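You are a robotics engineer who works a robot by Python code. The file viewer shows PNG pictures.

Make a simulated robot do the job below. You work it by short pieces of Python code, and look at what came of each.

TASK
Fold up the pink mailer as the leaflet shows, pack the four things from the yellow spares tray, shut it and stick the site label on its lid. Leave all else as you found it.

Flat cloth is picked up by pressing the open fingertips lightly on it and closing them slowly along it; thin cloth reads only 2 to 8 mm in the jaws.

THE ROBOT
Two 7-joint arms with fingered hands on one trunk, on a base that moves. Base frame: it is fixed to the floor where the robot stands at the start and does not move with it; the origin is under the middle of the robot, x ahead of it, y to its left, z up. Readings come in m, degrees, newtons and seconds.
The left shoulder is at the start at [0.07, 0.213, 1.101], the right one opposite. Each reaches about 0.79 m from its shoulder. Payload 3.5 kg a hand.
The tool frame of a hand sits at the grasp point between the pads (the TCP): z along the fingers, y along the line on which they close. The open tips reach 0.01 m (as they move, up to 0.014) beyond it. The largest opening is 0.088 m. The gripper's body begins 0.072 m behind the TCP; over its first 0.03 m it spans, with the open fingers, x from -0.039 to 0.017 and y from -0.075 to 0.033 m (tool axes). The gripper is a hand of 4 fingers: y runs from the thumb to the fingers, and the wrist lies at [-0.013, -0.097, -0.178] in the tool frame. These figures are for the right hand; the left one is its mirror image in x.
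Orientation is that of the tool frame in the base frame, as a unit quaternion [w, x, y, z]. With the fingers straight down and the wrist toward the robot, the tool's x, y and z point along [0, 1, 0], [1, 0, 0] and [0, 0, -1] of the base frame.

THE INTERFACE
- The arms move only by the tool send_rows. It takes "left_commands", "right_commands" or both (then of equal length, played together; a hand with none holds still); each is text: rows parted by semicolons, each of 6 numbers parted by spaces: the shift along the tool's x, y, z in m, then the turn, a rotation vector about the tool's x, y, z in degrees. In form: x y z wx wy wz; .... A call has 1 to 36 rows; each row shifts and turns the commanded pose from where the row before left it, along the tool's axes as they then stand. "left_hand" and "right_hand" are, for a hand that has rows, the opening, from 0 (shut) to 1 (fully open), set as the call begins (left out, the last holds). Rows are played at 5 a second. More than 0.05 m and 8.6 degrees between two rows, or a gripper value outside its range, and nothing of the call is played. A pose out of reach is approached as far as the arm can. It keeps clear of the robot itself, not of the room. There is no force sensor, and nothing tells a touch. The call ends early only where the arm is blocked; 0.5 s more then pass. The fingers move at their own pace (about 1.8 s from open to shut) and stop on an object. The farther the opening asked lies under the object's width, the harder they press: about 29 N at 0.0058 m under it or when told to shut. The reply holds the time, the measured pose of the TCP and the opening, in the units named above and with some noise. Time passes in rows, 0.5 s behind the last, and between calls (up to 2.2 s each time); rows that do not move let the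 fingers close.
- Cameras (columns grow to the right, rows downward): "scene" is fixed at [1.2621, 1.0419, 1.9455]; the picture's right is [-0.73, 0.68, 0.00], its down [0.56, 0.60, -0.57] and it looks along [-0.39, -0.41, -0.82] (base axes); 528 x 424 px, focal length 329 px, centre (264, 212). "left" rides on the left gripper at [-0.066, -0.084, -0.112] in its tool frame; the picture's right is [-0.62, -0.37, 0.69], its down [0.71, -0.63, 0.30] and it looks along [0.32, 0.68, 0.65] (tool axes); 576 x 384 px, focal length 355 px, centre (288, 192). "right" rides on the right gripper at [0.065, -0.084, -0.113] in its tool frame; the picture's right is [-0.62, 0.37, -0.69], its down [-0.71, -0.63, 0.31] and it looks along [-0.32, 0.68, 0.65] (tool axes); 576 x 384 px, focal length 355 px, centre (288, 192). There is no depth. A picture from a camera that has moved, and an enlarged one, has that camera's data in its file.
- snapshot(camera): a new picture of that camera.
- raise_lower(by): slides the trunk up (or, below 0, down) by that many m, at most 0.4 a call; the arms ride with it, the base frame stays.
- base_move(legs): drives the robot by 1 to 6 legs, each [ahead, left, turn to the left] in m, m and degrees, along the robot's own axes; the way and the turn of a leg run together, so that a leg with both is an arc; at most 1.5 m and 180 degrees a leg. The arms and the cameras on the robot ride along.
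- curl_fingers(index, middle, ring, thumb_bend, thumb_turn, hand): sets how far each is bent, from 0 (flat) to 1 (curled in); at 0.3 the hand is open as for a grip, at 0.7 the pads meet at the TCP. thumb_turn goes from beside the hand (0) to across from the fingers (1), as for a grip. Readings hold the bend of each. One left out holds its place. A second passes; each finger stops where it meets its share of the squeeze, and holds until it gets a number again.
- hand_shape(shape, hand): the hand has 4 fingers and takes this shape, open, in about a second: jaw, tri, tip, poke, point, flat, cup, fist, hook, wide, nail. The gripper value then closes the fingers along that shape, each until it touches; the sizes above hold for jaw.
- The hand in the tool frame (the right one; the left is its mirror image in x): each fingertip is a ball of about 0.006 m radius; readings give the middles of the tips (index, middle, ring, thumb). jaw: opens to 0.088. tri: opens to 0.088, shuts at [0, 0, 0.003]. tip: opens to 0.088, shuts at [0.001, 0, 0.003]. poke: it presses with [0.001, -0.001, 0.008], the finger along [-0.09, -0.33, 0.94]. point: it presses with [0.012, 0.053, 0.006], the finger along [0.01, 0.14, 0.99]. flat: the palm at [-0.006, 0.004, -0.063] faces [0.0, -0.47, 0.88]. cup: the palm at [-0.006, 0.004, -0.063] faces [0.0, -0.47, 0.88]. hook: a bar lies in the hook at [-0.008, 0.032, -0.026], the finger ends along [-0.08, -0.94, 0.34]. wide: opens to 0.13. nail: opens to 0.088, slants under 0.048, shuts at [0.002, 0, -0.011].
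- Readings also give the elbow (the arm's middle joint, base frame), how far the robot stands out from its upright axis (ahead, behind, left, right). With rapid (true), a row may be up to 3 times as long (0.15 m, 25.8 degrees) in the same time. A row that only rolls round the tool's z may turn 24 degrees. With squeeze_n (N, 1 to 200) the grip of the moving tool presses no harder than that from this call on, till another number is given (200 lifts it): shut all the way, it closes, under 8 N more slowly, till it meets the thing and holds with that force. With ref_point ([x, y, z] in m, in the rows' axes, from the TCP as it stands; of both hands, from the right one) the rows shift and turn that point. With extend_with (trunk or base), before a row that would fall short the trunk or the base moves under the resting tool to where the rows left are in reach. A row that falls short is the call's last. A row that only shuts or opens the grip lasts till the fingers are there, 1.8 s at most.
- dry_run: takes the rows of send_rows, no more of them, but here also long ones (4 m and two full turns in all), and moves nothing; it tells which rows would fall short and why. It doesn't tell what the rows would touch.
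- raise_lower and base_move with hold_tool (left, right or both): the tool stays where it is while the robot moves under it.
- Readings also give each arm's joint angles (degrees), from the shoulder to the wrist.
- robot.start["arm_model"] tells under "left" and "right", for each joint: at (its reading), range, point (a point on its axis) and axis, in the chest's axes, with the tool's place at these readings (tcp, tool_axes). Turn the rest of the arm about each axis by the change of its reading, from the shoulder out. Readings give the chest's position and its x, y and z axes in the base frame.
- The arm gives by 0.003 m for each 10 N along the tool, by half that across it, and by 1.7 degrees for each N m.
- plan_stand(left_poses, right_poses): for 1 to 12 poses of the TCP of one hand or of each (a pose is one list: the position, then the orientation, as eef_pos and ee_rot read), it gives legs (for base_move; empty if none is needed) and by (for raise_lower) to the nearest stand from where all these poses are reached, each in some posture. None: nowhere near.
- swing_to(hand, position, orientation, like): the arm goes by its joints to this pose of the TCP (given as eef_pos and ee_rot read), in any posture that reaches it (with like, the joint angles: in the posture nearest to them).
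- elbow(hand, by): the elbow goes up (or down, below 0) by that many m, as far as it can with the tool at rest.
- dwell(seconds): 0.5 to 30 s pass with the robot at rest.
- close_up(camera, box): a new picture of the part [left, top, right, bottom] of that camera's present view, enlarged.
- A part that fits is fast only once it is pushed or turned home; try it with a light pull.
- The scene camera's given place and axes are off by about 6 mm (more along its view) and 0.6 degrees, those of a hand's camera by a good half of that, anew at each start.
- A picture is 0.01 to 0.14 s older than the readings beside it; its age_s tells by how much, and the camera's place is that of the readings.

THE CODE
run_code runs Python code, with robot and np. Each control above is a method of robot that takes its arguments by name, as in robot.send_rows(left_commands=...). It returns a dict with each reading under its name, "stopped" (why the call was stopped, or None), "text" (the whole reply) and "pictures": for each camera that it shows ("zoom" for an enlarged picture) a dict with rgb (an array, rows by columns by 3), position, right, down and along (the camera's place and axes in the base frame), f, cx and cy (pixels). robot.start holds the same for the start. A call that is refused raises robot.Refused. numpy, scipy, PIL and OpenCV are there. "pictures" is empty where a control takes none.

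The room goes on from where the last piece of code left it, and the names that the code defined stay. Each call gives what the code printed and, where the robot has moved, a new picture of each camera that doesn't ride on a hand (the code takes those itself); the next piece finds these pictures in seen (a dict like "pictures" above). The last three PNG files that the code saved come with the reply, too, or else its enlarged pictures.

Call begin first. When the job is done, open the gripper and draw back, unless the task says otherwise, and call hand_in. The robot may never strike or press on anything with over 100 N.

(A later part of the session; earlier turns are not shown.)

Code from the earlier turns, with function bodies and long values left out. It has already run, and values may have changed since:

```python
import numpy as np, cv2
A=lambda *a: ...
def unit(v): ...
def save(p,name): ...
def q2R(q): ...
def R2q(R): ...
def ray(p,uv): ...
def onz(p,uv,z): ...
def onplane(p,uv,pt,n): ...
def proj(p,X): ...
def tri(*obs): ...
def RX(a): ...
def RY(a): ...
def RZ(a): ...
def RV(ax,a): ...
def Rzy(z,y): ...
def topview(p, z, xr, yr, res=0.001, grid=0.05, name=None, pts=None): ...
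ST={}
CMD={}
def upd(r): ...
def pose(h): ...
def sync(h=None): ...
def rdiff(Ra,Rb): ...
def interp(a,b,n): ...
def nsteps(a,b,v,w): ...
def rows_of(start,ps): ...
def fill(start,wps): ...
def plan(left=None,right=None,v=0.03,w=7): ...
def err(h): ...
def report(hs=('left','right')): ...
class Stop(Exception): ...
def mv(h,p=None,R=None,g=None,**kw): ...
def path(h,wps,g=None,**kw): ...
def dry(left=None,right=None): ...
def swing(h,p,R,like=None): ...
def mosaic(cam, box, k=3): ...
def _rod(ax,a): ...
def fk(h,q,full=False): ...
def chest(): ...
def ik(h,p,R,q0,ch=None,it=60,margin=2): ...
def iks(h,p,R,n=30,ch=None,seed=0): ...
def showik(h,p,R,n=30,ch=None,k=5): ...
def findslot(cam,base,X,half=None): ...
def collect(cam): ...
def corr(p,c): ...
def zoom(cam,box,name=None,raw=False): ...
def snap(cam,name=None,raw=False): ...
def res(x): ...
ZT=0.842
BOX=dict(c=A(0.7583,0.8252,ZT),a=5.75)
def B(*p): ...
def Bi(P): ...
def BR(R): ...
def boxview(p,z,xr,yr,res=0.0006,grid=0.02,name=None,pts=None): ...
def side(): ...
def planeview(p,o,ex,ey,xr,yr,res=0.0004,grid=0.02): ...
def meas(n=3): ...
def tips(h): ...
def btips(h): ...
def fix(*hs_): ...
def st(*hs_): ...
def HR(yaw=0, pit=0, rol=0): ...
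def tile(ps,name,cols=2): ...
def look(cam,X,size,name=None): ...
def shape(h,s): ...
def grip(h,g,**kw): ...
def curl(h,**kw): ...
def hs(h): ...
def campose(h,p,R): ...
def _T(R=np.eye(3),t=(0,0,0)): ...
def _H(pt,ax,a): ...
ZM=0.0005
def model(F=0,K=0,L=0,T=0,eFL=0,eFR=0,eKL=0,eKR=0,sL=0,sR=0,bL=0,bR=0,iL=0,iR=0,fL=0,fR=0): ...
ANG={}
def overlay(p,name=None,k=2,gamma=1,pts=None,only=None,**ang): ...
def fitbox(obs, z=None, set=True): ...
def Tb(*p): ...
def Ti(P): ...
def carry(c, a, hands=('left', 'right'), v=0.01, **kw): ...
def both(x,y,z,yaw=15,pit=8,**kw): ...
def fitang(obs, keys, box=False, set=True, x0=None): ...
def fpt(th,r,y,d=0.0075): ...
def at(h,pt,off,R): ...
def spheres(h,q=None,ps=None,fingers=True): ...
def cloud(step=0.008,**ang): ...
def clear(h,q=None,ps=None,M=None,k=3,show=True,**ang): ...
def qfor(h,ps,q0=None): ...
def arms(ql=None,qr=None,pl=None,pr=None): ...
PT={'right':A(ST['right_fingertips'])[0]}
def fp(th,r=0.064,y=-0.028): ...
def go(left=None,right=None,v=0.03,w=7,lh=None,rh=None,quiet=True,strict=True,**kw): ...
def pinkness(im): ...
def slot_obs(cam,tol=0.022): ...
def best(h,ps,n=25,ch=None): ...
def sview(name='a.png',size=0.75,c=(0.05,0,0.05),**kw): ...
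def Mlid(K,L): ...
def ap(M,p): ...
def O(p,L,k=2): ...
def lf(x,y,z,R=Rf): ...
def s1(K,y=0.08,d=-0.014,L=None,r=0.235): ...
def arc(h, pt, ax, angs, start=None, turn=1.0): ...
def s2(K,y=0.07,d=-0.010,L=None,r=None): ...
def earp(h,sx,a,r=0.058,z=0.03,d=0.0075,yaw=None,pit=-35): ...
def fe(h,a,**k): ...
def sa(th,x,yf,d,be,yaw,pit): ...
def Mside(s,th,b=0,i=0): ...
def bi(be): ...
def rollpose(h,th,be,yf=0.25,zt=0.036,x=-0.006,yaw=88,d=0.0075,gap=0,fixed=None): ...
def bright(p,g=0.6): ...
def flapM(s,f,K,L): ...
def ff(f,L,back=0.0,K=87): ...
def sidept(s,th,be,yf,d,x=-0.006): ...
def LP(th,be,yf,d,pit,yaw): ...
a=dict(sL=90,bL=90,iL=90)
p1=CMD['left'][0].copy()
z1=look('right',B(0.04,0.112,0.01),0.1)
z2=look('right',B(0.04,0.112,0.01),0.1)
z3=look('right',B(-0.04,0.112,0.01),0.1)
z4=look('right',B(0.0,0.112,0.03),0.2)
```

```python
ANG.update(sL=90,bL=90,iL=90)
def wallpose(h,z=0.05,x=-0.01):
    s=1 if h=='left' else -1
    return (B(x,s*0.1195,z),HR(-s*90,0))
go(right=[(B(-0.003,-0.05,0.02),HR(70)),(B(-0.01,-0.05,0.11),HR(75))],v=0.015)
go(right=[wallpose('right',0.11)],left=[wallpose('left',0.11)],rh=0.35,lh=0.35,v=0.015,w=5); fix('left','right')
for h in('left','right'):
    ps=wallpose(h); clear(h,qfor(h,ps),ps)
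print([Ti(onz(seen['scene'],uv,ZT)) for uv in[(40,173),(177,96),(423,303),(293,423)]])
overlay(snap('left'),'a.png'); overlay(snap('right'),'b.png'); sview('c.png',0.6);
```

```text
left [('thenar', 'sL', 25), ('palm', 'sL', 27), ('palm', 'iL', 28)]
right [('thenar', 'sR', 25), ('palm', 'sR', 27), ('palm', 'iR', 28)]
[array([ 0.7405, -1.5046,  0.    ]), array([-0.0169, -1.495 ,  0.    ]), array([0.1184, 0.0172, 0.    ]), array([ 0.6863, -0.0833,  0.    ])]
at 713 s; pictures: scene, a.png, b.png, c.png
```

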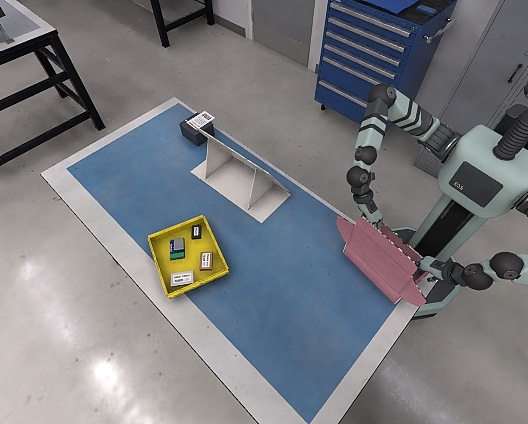

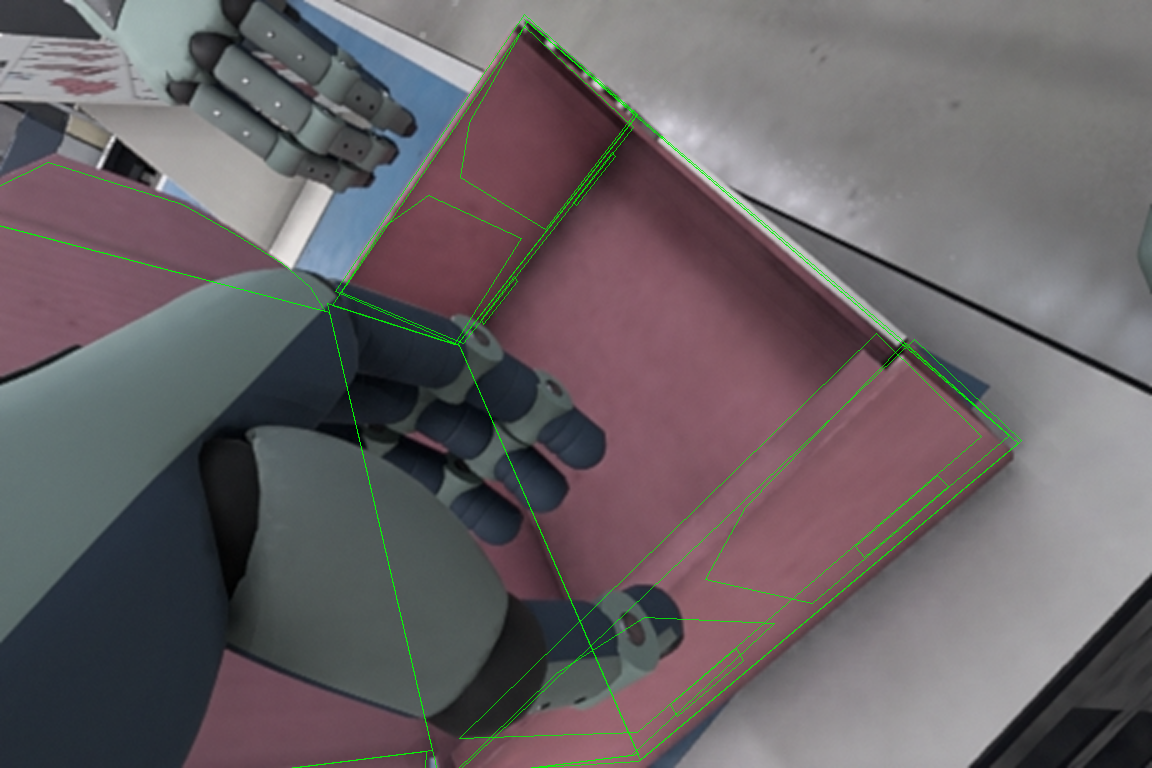

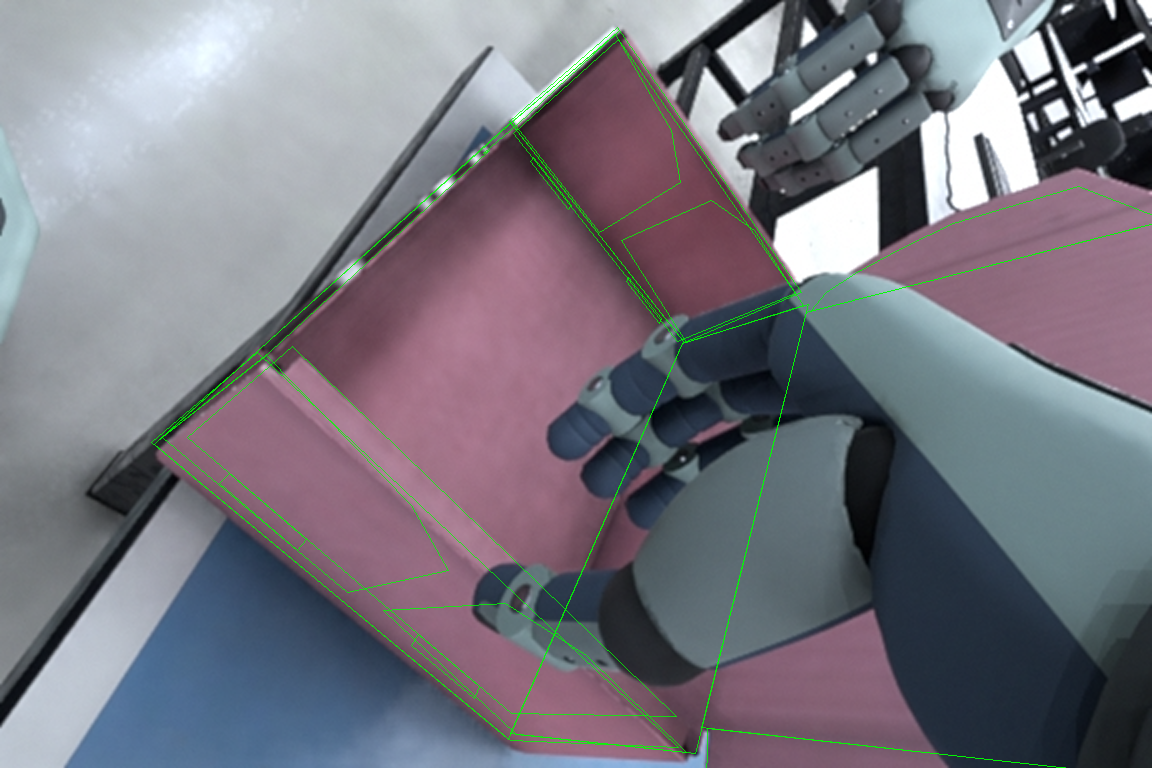

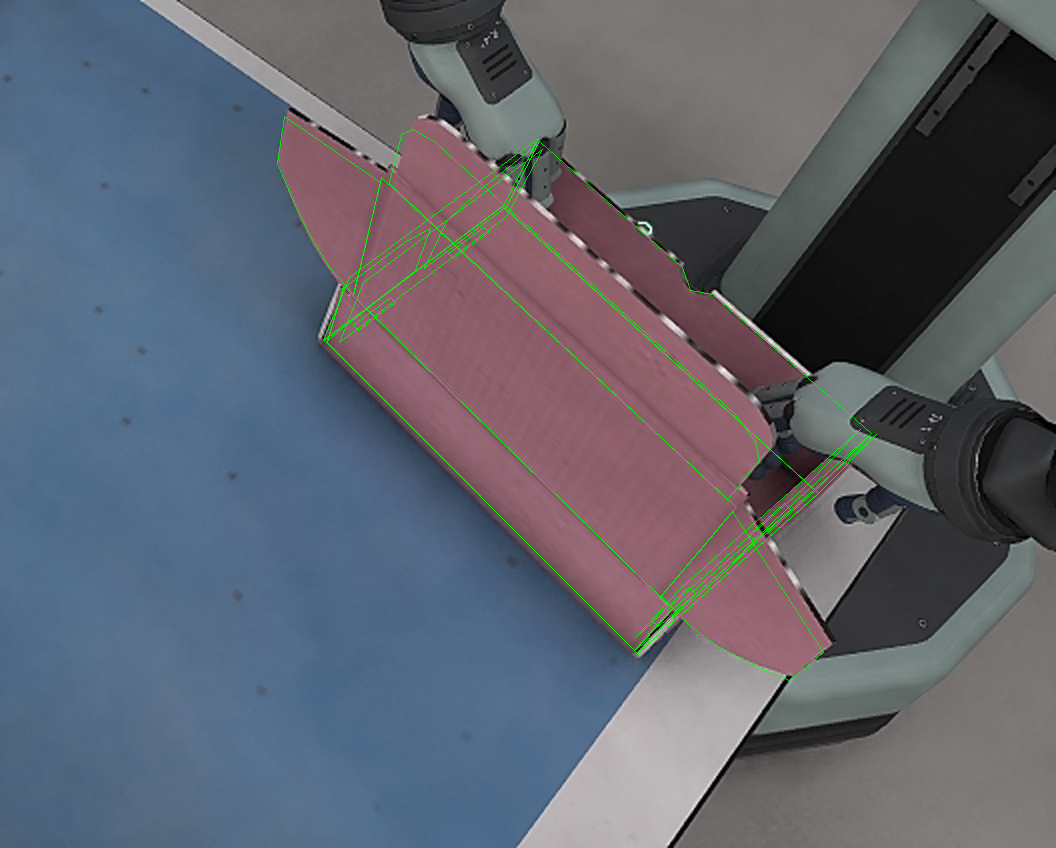

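```python
ANG.update(K=87,L=-3)
go(right=[wallpose('right',0.048)],left=[wallpose('left',0.048)],v=0.012)
go(right=[None],left=[None],lh=0,rh=0,squeeze_n=15); go(right=[None],left=[None],lh=0,rh=0); st()
c=Tb(A(0.15,-0.175,0)); print(c)
carry(c,-2.0,['left','right'],v=0.006); st()
go(right=[None],left=[None],lh=0.3,rh=0.3); 
go(right=[wallpose('right',0.11)],left=[wallpose('left',0.11)],v=0.015,squeeze_n=200)
overlay(snap('left'),'a.png'); overlay(snap('right'),'b.png'); sview('c.png',0.6);
```

```text
left B [ -8.9 118.9  46.7] err [ 1.1 -0.6 -1.3] rot [-0.2  0.1  0. ] op 0.0046 tips [[-14.2, 112.1, 43.3], [0.9, 112.8, 44.2], [14.1, 110.4, 46.5], [-9.7, 128.7, 44.4]] J [103, 40, 81, 95, 55, -30, -115]
right B [ -10.6 -120.4   49.6] err [-0.6 -0.9  1.6] rot [ 0.2 -0.  -0.3] op 0.0054 tips [[-15.3, -112.1, 47.1], [-2.2, -112.5, 46.6], [12.3, -111.7, 49.9], [-11.4, -129.5, 48.3]] J [131, 38, 34, 103, 15, -38, -99]
[0.649 0.946 0.842]
left B [-11.  119.4  46.4] err [-1.  -0.1 -1.6] rot [-0.6 -0.1 -0.2] op 0.0051 tips [[-17.1, 113.5, 43.3], [-1.2, 113.3, 44.0], [12.0, 112.4, 45.9], [-11.7, 129.2, 44.0]] J [104, 34, 77, 80, 54, -35, -119]
right B [ -11.2 -119.3   49.1] err [-1.2  0.2  1.1] rot [0.2 0.2 0.1] op 0.0053 tips [[-16.7, -110.8, 46.1], [-2.8, -111.4, 46.1], [12.3, -111.5, 49.2], [-12.1, -129.1, 47.5]] J [122, 28, 35, 80, 11, -52, -101]
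at 723 s; pictures: scene, a.png, b.png, c.png
```

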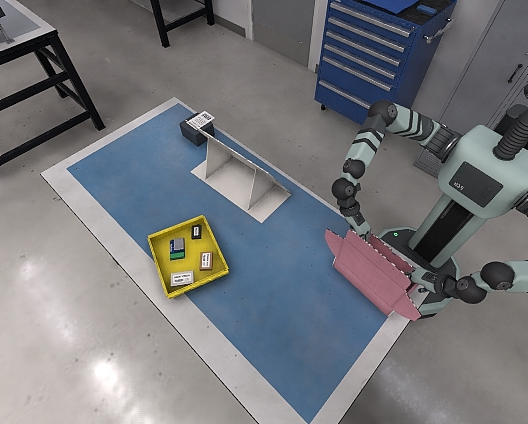

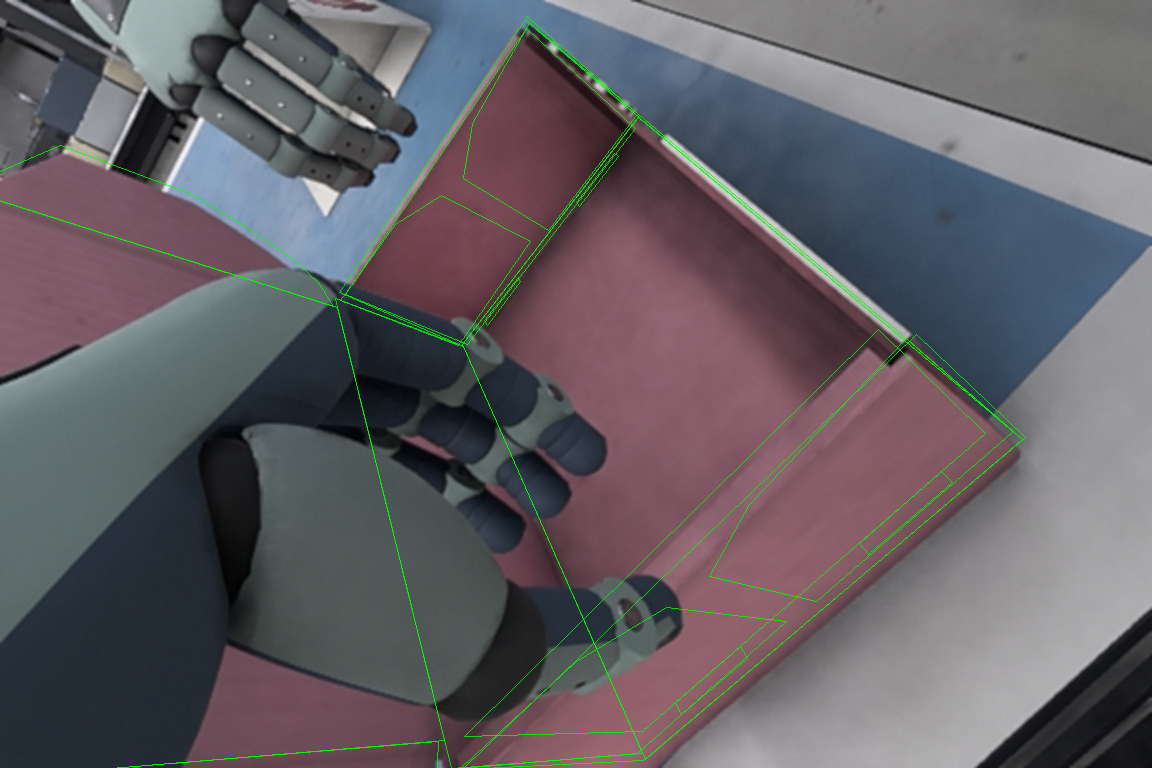

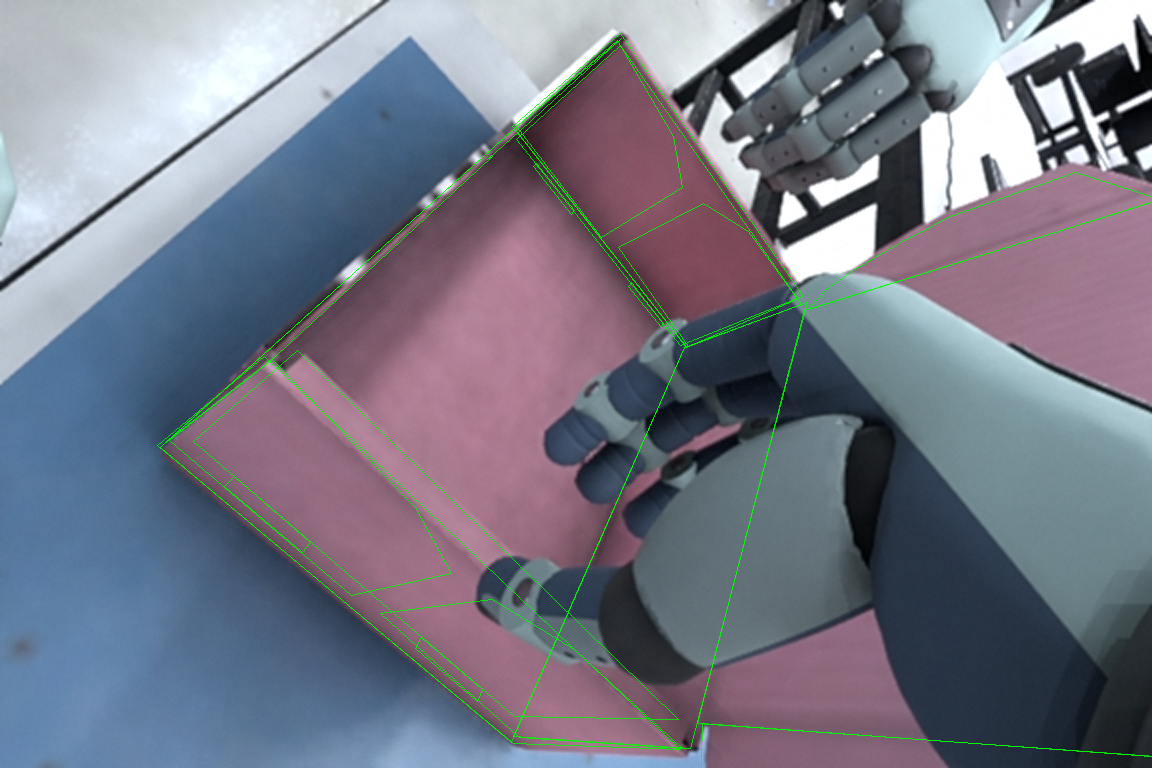

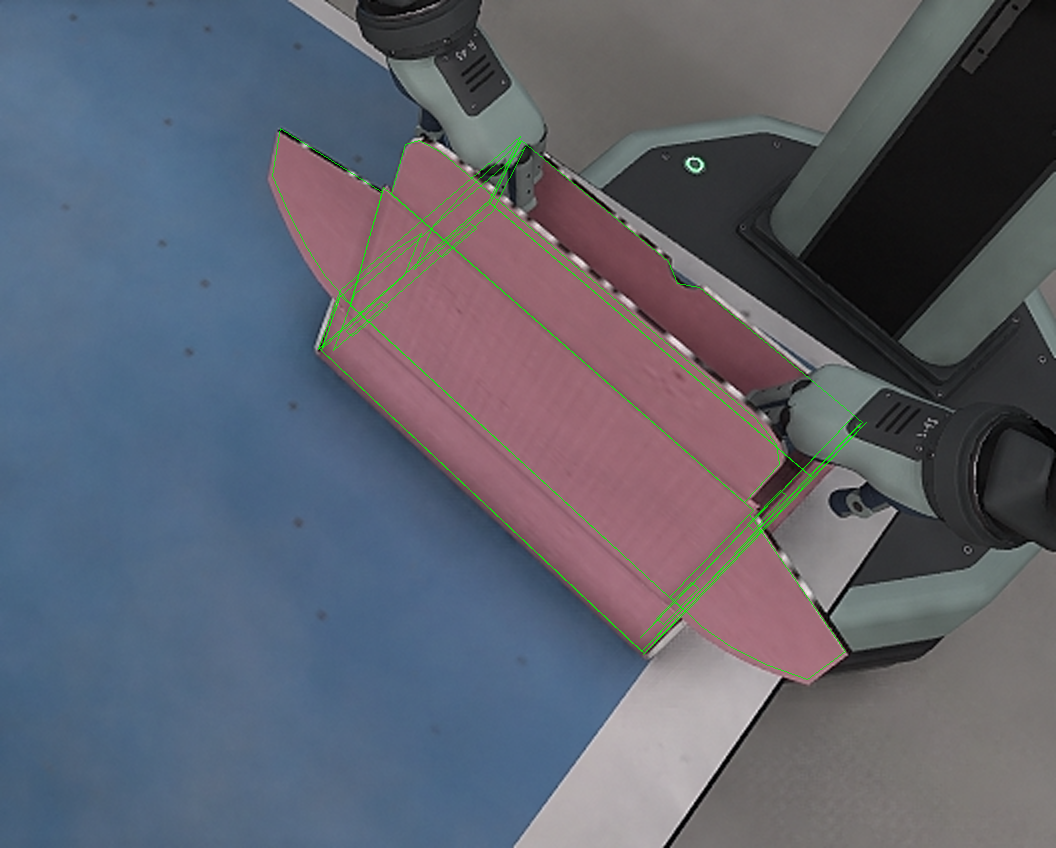

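```python
def bmove(x,y,hd,hold=None):
    X,Y,H=ST['robot x, y, heading']; d=RZ(-H)@A(x-X,y-Y,0); t=(hd-H+180)%360-180
    if abs(t)>1e-3:
        # the leg is an arc: undo its bend
        a=np.radians(t); Vm=A([[np.sin(a)/a,-(1-np.cos(a))/a],[(1-np.cos(a))/a,np.sin(a)/a]]); d=np.linalg.solve(Vm,d[:2])
    kw={} if hold is None else dict(hold_tool=hold)
    r=upd(robot.base_move(legs=[[float(d[0]),float(d[1]),float(t)]],**kw)); print('base',ST['robot x, y, heading'],r['stopped']); meas(2); sync(); return r
t=B(-0.485,0,0); bmove(t[0],t[1],-2,'both'); st()
def flappt(s,K,L,f,u,d,off=0.0085):
    return ap(Mlid(K,L)@_H((0,s*.112,ZM),(s,0,0),f),(0.158+u,s*(0.112+d),-off))
def HS(h,az,t=0):
    # handshake pose: fingers point inward, az degrees toward the robot, t degrees down
    s=1 if h=='left' else -1; a=np.radians(az); t=np.radians(t)
    return BR(Rzy((-np.sin(a)*np.cos(t),-s*np.cos(a)*np.cos(t),-np.sin(t)),(np.cos(a),-s*np.sin(a),0)))
def flappath(h,f0,f1=98,az=30,t=30):
    s=1 if h=='left' else -1; out=[]
    for f in list(np.arange(f0,f1,10))+[f1]:
        L=-3+20*min(1,(f-f0)/30)*max(0,np.cos(np.radians(f)))
        out.append((f,L,at(h,flappt(s,87,L,f,0.068,0.054),PT[h],HS(h,az,t))))
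    return out
for h in('left','right'):
    P=flappath(h,-8); q=best(h,P[0][2]); 
    for f,L,ps in P[::2]:
        q=qfor(h,ps,q); print(f,np.round(q),end=' '); clear(h,q,ps,L=L,**{'fL' if h=='left' else 'fR':f})
```

```text
base [0.1615, 0.9619, -2.1] None
left B [-10.2 120.3 108.4] err [0. 0. 0.] rot [0. 0. 0.] op 0.0266 tips [[-14.7, 101.0, 105.5], [-1.0, 101.1, 105.9], [12.8, 100.2, 107.9], [-10.6, 140.5, 105.0]] J [111, 44, 82, 97, 60, -35, -113]
right B [  -9.8 -120.8  111.1] err [0. 0. 0.] rot [0. 0. 0.] op 0.0261 tips [[-14.5, -100.8, 107.7], [-0.5, -101.7, 106.7], [13.7, -101.6, 111.4], [-9.9, -141.5, 109.6]] J [136, 35, 38, 101, 17, -45, -94]
-8 [108.  54.  59.  75.   8. -59. -31.] left [('palm', 'fL', 41), ('thenar', 'fL', 68), ('flange', 'fL', 107)]
12 [112.  60.  56.  86.  11. -55. -32.] left [('palm', 'fL', 47), ('thenar', 'fL', 67), ('flange', 'fL', 108)]
32 [115.  64.  55.  92.  12. -52. -34.] left [('palm', 'fL', 53), ('thenar', 'fL', 70), ('palm', 'L', 107)]
52 [116.  66.  55.  96.  13. -49. -33.] left [('palm', 'fL', 58), ('thenar', 'fL', 75), ('palm', 'L', 100)]
72 [116.  65.  56.  99.  13. -46. -32.] left [('palm', 'fL', 62), ('thenar', 'fL', 82), ('palm', 'L', 91)]
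92 [116.  64.  57. 100.  12. -44. -30.] left [('palm', 'fL', 64), ('palm', 'L', 80), ('thenar', 'fL', 88)]
-8 [108.  53.  59.  75.   8. -59. -31.] right [('J6', 'LEAFLET', 25), ('palm', 'fR', 40), ('fore', 'LEAFLET', 65)]
12 [112.  60.  56.  86.  11. -55. -32.] right [('J6', 'LEAFLET', 42), ('palm', 'fR', 46), ('thenar', 'fR', 67)]
32 [115.  64.  55.  92.  12. -52. -33.] right [('palm', 'fR', 52), ('J6', 'LEAFLET', 58), ('thenar', 'fR', 69)]
52 [116.  65.  55.  96.  13. -49. -33.] right [('palm', 'fR', 57), ('J6', 'LEAFLET', 72), ('thenar', 'fR', 75)]
72 [116.  65.  55.  99.  13. -46. -32.] right [('palm', 'fR', 61), ('thenar', 'fR', 81), ('J6', 'LEAFLET', 87)]
92 [115.  63.  57. 100.  12. -44. -29.] right [('palm', 'fR', 64), ('palm', 'L', 79), ('thenar', 'fR', 88)]
at 727 s; pictures: scene
```

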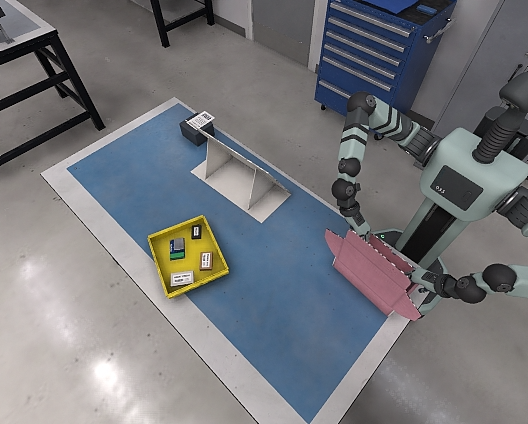

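```python
ps=(B(-0.018,0.0,0.01),HR(75)); clear('right',qfor('right',ps),ps,L=25)
go(right=[(B(-0.018,0,0.11),HR(75))],rh=0.9,v=0.02); go(right=[(B(-0.018,0,0.02),HR(75))],v=0.02); fix('right'); mv('right',B(-0.018,0,0.003),HR(75),v=0.005); st('right')
go(left=[(B(-0.02,0.2,0.14),HR(-80,-10))],v=0.02); shape('left','point')
w=[at('left',(0.04,0.22,0.15),PT['left'],HS('left',20,35)),at('left',(0.125,0.22,0.145),PT['left'],HS('left',30,30)),at('left',flappt(1,87,-3,-8,0.068,0.054,0.018),PT['left'],HS('left',30,30))]
dry(left=w)
go(left=w,v=0.015); fix('left'); st('left')
overlay(snap('left'),'a.png'); sview('c.png',0.6,(0.05,0.08,0.1));
```

```text
right [('J6', 'L', 23), ('J6', 'T', 23), ('J6', 'fR', 24)]
right B [-17.6   0.9  10.4] err [0.4 0.9 7.4] rot [ 0.8 -0.6 -0.2] op 0.0788 tips [[-10.5, 46.5, 8.4], [2.9, 41.7, 8.3], [15.8, 39.3, 11.8], [-29.3, -43.9, 6.7]] J [120, 20, 45, 106, 12, -11, -74]
every row is in reach
left fingertips at the last pose, as now bent (base frame): [[0.773, 1.104, 0.988], [0.746, 1.177, 0.993], [0.75, 1.187, 0.984], [0.758, 1.133, 1.001]]
left B [ 72.8 193.8 132.9] err [-0.7 -0.7 -1.1] rot [ 0.  -0.   0.2] op 0.0 tips [[114.4, 162.1, 143.5], [89.5, 236.1, 149.5], [93.8, 247.0, 141.5], [100.5, 192.4, 157.5]] J [92, 51, 92, 66, 48, -55, -58]
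at 743 s; pictures: scene, a.png, c.png
```

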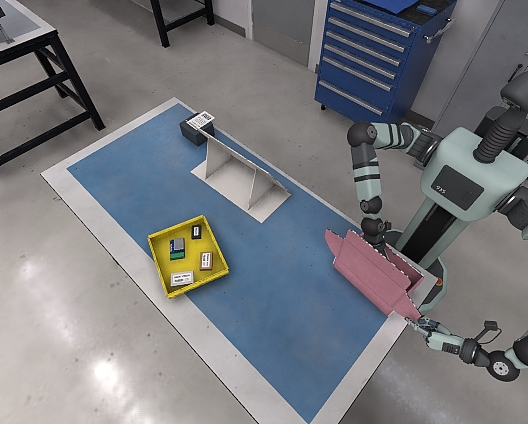

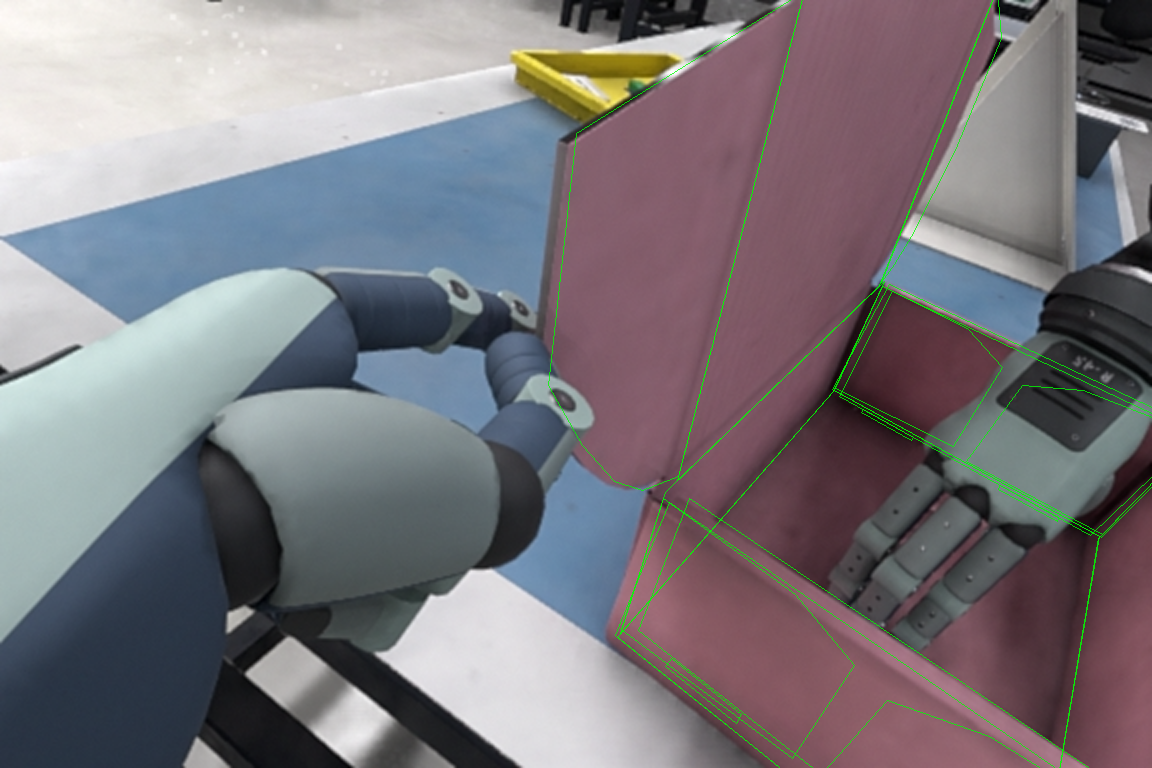

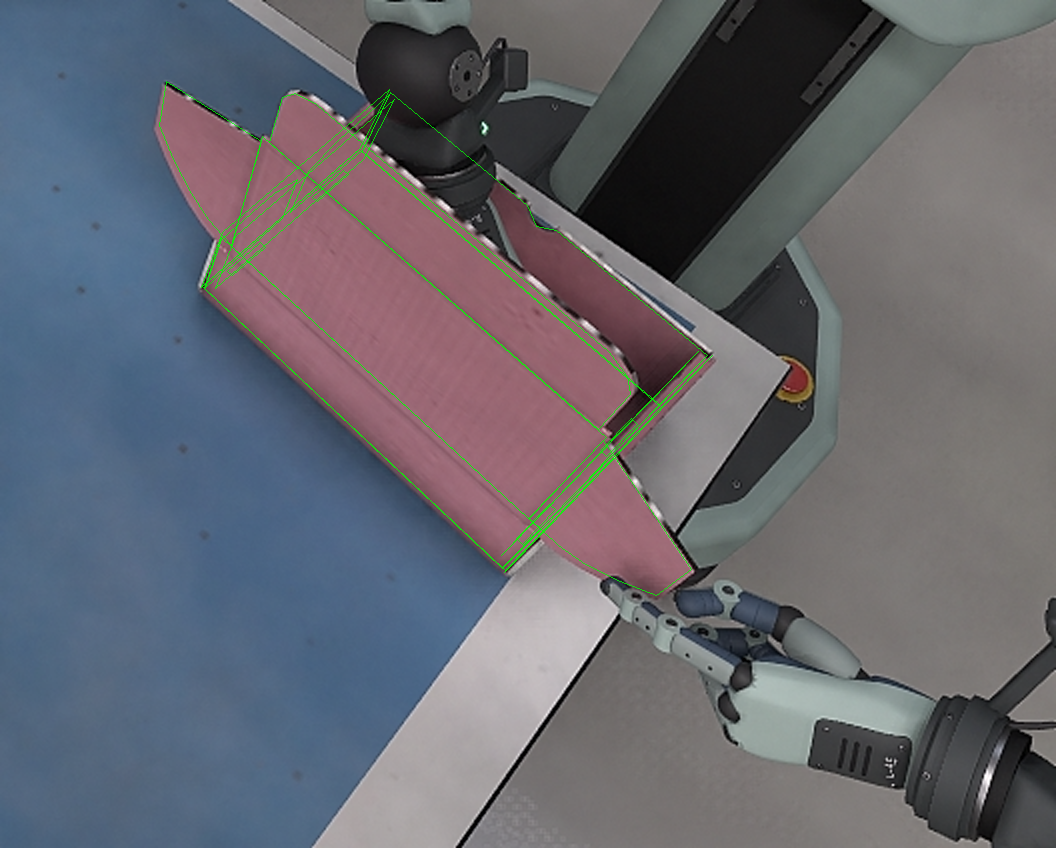

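```python
P=flappath('left',-8,az=37,t=30)
go(left=[x[2] for x in P[:7]],v=0.005,w=3); st(); f,L,_=P[6]; print(f,L)
overlay(snap('left'),'a.png',fL=f,L=L); sview('c.png',0.6,(0.05,0.08,0.1),fL=f,L=L);
```

```text
left B [ -0.6 189.5 129.5] err [-1.2  0.5 -3.1] rot [ 0.1 -0.   0.6] op 0.0806 tips [[38.7, 153.9, 138.8], [20.8, 229.6, 146.2], [26.3, 239.9, 138.1], [26.8, 184.9, 154.1]] J [90, 62, 94, 86, 46, -54, -56]
right B [-15.8   2.1  11.1] err [2.2 2.1 8.1] rot [ 1.  -0.7 -0.1] op 0.074 tips [[-8.4, 48.1, 7.7], [5.3, 43.4, 8.5], [17.6, 40.5, 12.7], [-28.1, -39.3, 8.4]] J [120, 21, 46, 106, 13, -11, -75]
52 9.313229506513165
at 748 s; pictures: scene, a.png, c.png
```

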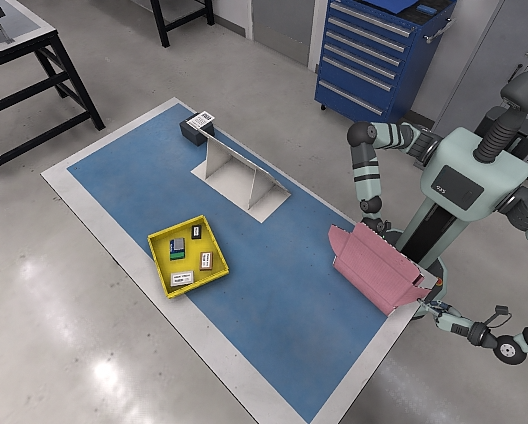

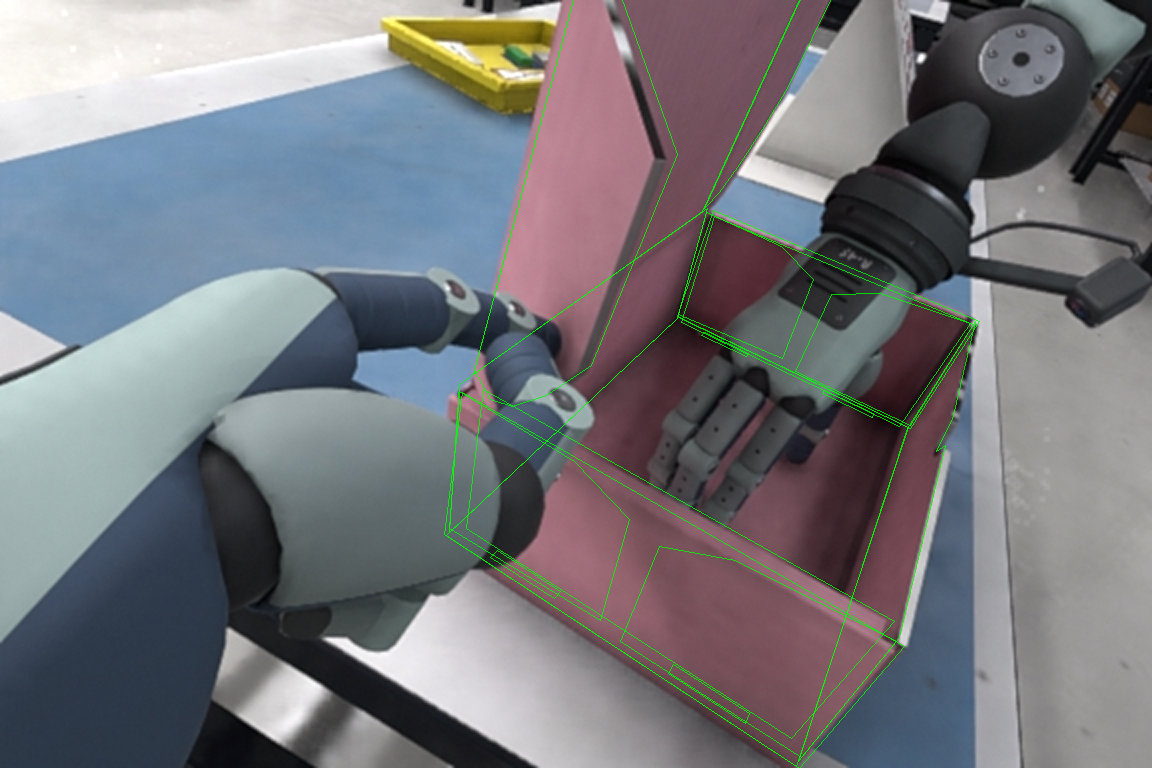

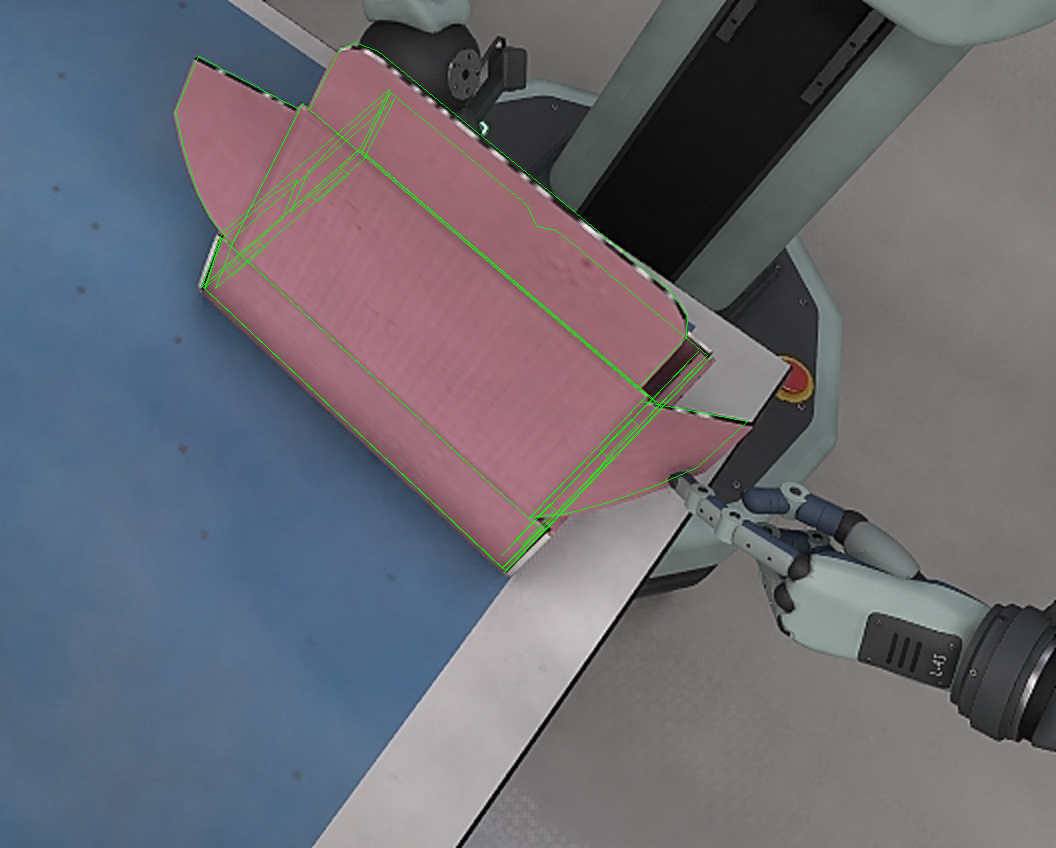

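```python
go(left=[x[2] for x in P[7:]],v=0.005,w=3); st('left')
overlay(snap('left'),'a.png',fL=98,L=-3)
go(left=[at('left',flappt(1,87,-3,f,0.068,0.054,o),PT['left'],HS('left',37,30)) for f,o in((85,0.0085),(70,0.01),(58,0.015),(55,0.04))],v=0.008)
pl=snap('left'); overlay(pl,'b.png',fL=66,L=-3); psn=sview('c.png',0.6,(0.05,0.08,0.1),fL=66,L=-3);
```

```text
left B [ -3.5 149.1 141.1] err [-1.  -0.9 -1.3] rot [-0.2 -0.1  0.5] op 0.0002 tips [[35.2, 112.7, 151.6], [17.9, 189.3, 157.6], [23.5, 199.6, 149.5], [23.8, 144.6, 165.8]] J [86, 60, 101, 91, 46, -47, -51]
at 754 s; pictures: scene, a.png, b.png, c.png
```

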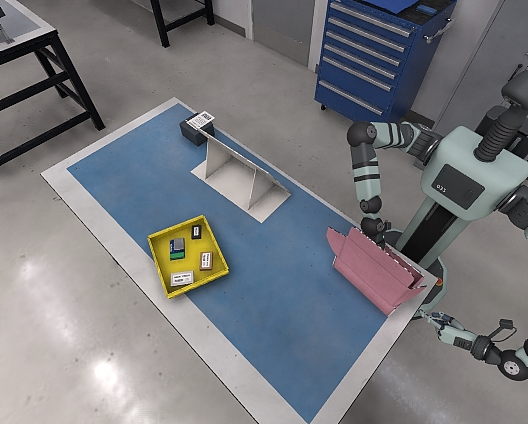

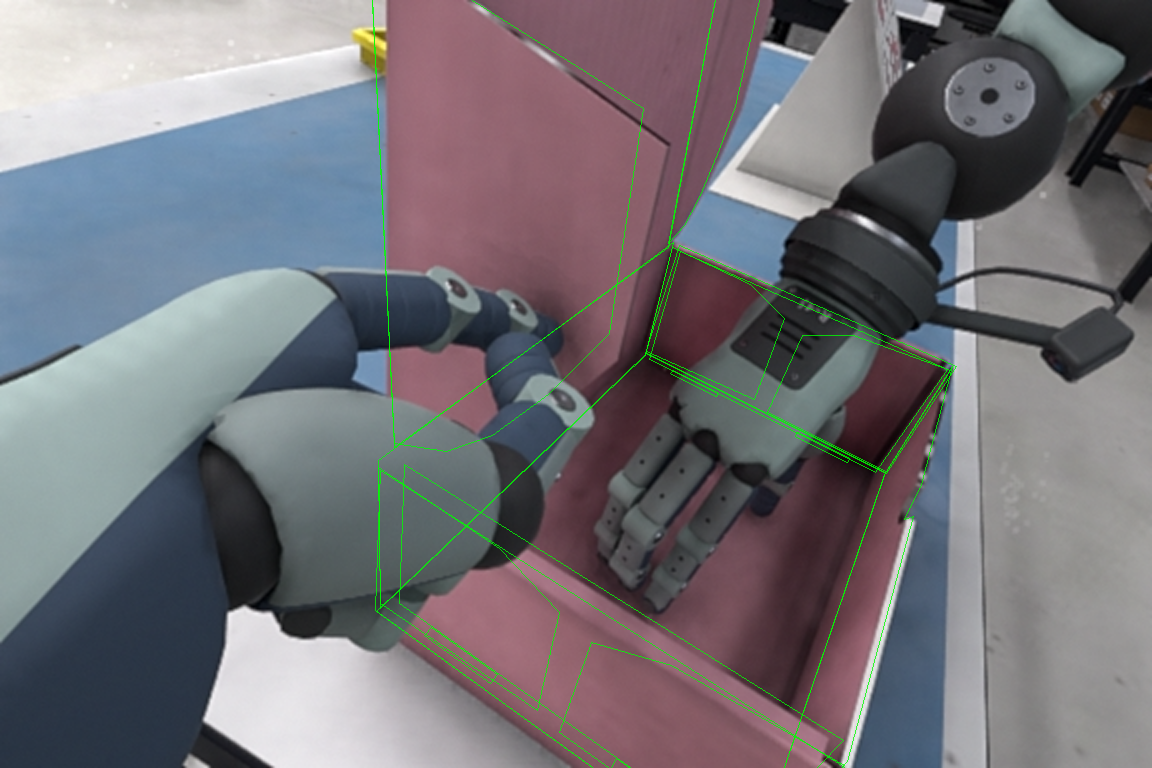

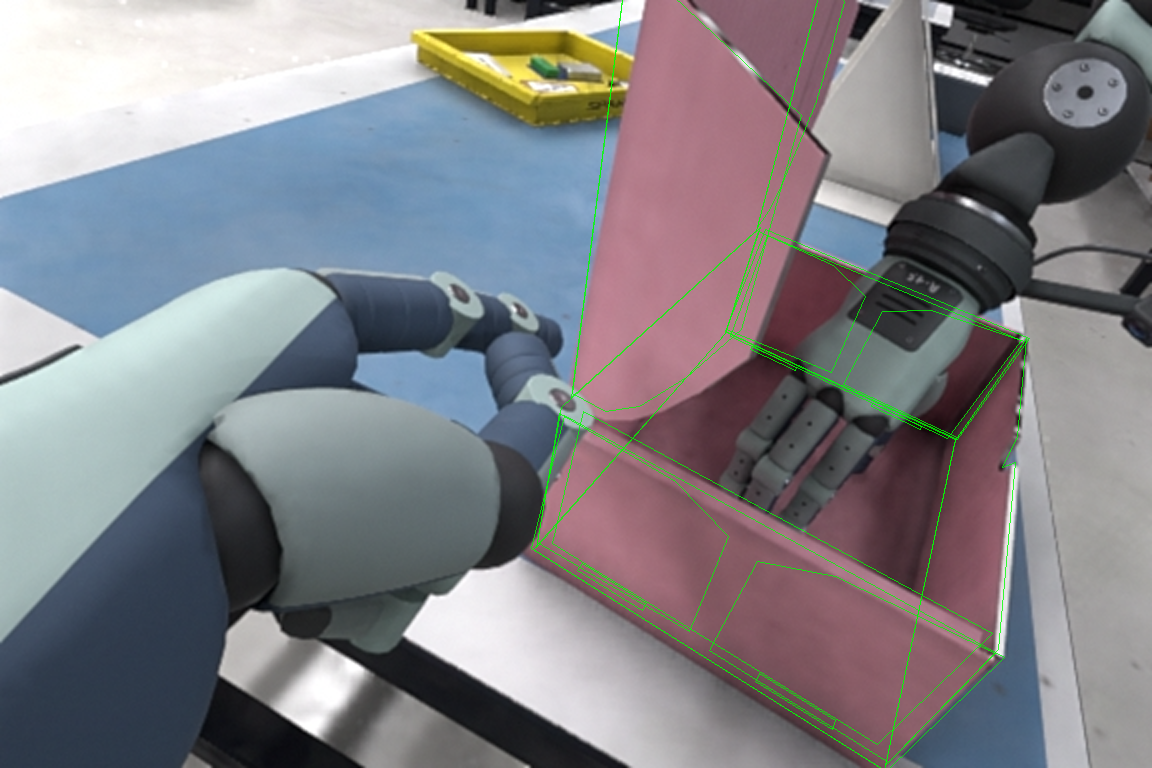

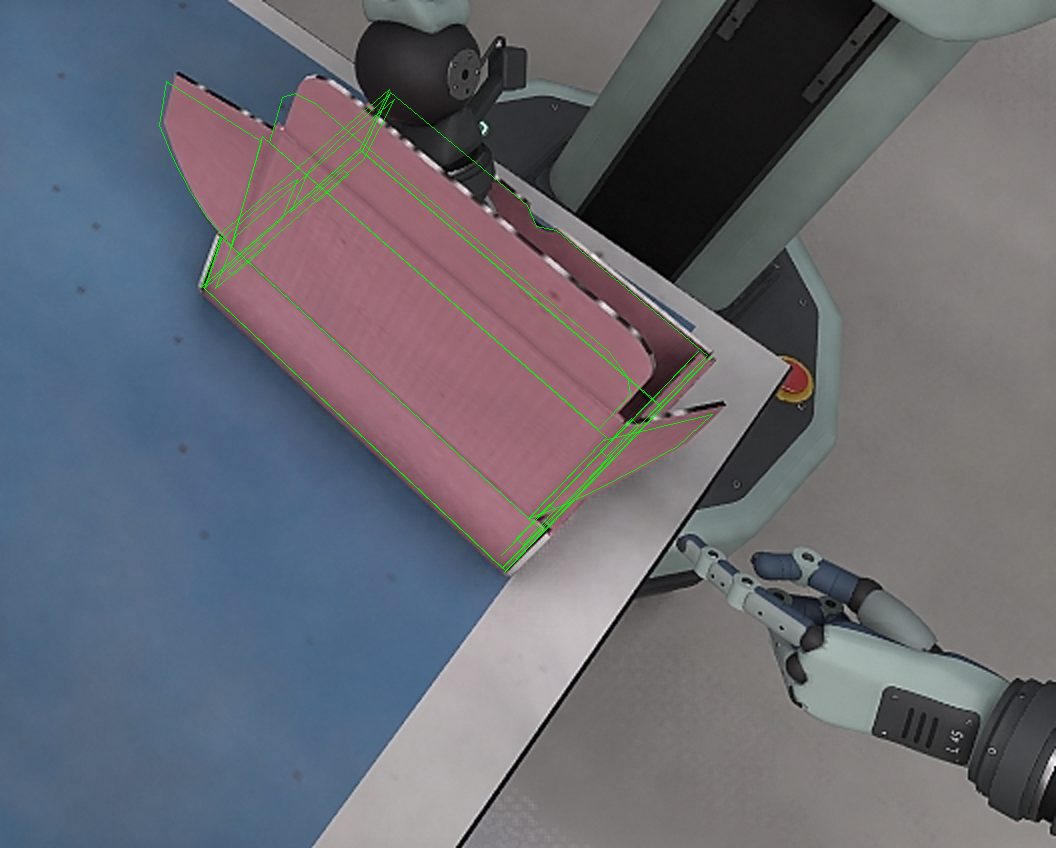

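```python
ANG.update(fL=66,L=1.5)
for yaw in(-20,-35,-50):
    ps=(B(-0.005,-0.02,0.01),HR(yaw)); q=qfor('left',ps,[110,25,45,100,10,-10,-40]); print(yaw,np.round(q),end=' '); clear('left',q,ps,L=24,k=4)
def flappath(h,f0,f1=98,az=30,t=30,L0=1.5):
    s=1 if h=='left' else -1; out=[]
    for f in list(np.arange(f0,f1,10))+[f1]:
        L=L0+20*min(1,(f-f0)/30)*max(0,np.cos(np.radians(f)))
        out.append((f,L,at(h,flappt(s,87,L,f,0.068,0.054),PT[h],HS(h,az,t))))
    return out
for az,t in((37,30),(37,45),(30,45),(35,55)):
    q=ST['right_joint angles']; print(az,t)
    for pt in[(0.04,-0.205,0.15),(0.108,-0.2,0.147),(0.105,-0.166,0.147),(0.03,-0.113,0.147)]:
        ps=at('right',pt,PT['right'],HS('right',az,t)); q=qfor('right',ps,q); print('  ',np.round(q),end=' '); clear('right',q,ps,fR=0 if pt[1]<-0.15 else 95)
```

```text
-20 [124.   3.  51. 111.  41.  17.  -6.] left [('flange', 'F', 22), ('J7', 'F', 27), ('thenar', 'F', 29), ('palm', 'F', 29)]
-35 [123.   9.  48. 111.  29.  14. -27.] left [('flange', 'F', 27), ('J7', 'F', 31), ('thenar', 'F', 32), ('palm', 'F', 33)]
-50 [122.  13.  45. 108.  19.   6. -46.] left [('flange', 'F', 34), ('thenar', 'F', 36), ('J7', 'F', 37), ('cam', 'F', 39)]
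37 30
   [116.  61.  49.  81.  11. -68. -39.] right [('J6', 'LEAFLET', 25), ('J7', 'LEAFLET', 46), ('flange', 'LEAFLET', 59)]
   [103.  48.  57.  57.   4. -77. -33.] right [('J6', 'LEAFLET', -21), ('J7', 'LEAFLET', 31), ('fore', 'LEAFLET', 34)]
   [104.  48.  58.  64.   5. -70. -32.] right [('J6', 'LEAFLET', 12), ('fore', 'LEAFLET', 46), ('J5', 'LEAFLET', 47)]
   [113.  58.  55.  94.   8. -52. -32.] right [('palm', 'fR', 58), ('palm', 'L', 68), ('palm', 'sR', 86)]
37 45
   [130.  59.  40.  87.  20. -58. -50.] right [('J6', 'LEAFLET', 61), ('J7', 'LEAFLET', 69), ('flange', 'LEAFLET', 79)]
   [116.  47.  46.  66.  12. -66. -45.] right [('J6', 'LEAFLET', 9), ('J7', 'LEAFLET', 43), ('flange', 'LEAFLET', 58)]
   [117.  46.  48.  72.  13. -61. -43.] right [('J6', 'LEAFLET', 38), ('palm', 'fR', 39), ('thenar', 'fR', 60)]
   [126.  56.  48. 100.  17. -43. -40.] right [('palm', 'fR', 52), ('palm', 'L', 66), ('palm', 'T', 81)]
30 45
   [134.  64.  39.  95.  22. -49. -46.] right [('J6', 'LEAFLET', 83), ('palm', 'fR', 84), ('J7', 'LEAFLET', 85)]
   [121.  52.  44.  76.  12. -56. -41.] right [('J6', 'LEAFLET', 30), ('J7', 'LEAFLET', 52), ('flange', 'LEAFLET', 65)]
   [121.  51.  46.  81.  13. -51. -39.] right [('palm', 'fR', 36), ('J6', 'LEAFLET', 55), ('thenar', 'fR', 58)]
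   [129.  59.  46. 106.  17. -34. -35.] right [('palm', 'fR', 53), ('palm', 'L', 71), ('thenar', 'fR', 81)]
35 55
   [138.  59.  36.  94.  26. -48. -54.] right [('palm', 'fR', 78), ('J6', 'LEAFLET', 93), ('J7', 'LEAFLET', 93)]
   [125.  47.  41.  75.  18. -56. -51.] right [('J6', 'LEAFLET', 41), ('J7', 'LEAFLET', 61), ('palm', 'fR', 63)]
   [125.  46.  43.  80.  18. -50. -48.] right [('palm', 'fR', 30), ('thenar', 'fR', 56), ('J6', 'LEAFLET', 68)]
   [133.  54.  44. 105.  22. -35. -43.] right [('palm', 'fR', 46), ('palm', 'L', 66), ('palm', 'T', 78)]
at 754 s; pictures: none, as the robot has not moved
```

```python
go(right=[(B(-0.018,0,0.03),HR(75)),(B(-0.03,-0.01,0.115),HR(75)),(B(-0.04,-0.19,0.135),HR(75,-5))],v=0.02)
go(left=[(B(-0.07,0.19,0.15),HR(-80,-20))],v=0.02)
shape('left','jaw'); shape('right','point')
go(left=[(B(-0.075,0.1,0.125),HR(-55,0)),(B(-0.012,-0.015,0.115),HR(-50)),(B(-0.012,-0.015,0.02),HR(-50))],lh=0.85,v=0.02); fix('left'); mv('left',B(-0.012,-0.015,0.003),HR(-50),v=0.005); st('left')
Rr=HS('right',35,55)
w=[at('right',(0.04,-0.2,0.147),PT['right'],Rr),at('right',(0.103,-0.196,0.147),PT['right'],Rr),at('right',flappt(-1,87,1.5,0,0.068,0.057,0.018),PT['right'],Rr)]
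dry(right=w); go(right=w[:1],v=0.015); fix('right'); st('right')
overlay(snap('right'),'a.png'); sview('c.png',0.9,(0.05,-0.2,0.1));
```

```text
left B [-10.4 -16.6  10.3] err [ 1.6 -1.6  7.3] rot [-0.6 -0.7  0.1] op 0.073 tips [[13.9, -52.5, 7.8], [24.5, -43.9, 8.5], [35.9, -35.2, 10.5], [-38.1, 16.6, 7.2]] J [100, 26, 78, 109, 48, 15, -60]
every row is in reach
right fingertips at the last pose, as now bent (base frame): [[0.747, 0.774, 0.988], [0.72, 0.706, 1.016], [0.726, 0.693, 1.013], [0.728, 0.751, 1.008]]
right B [   2.1 -239.5  140.2] err [ 0.2 -1.7  0.8] rot [-0.3  0.1 -0. ] op 0.0 tips [[40.4, -202.2, 146.1], [16.4, -270.2, 174.7], [22.6, -283.6, 171.7], [22.7, -225.4, 167.2]] J [139, 58, 36, 95, 26, -48, -54]
at 775 s; pictures: scene, a.png, c.png
```

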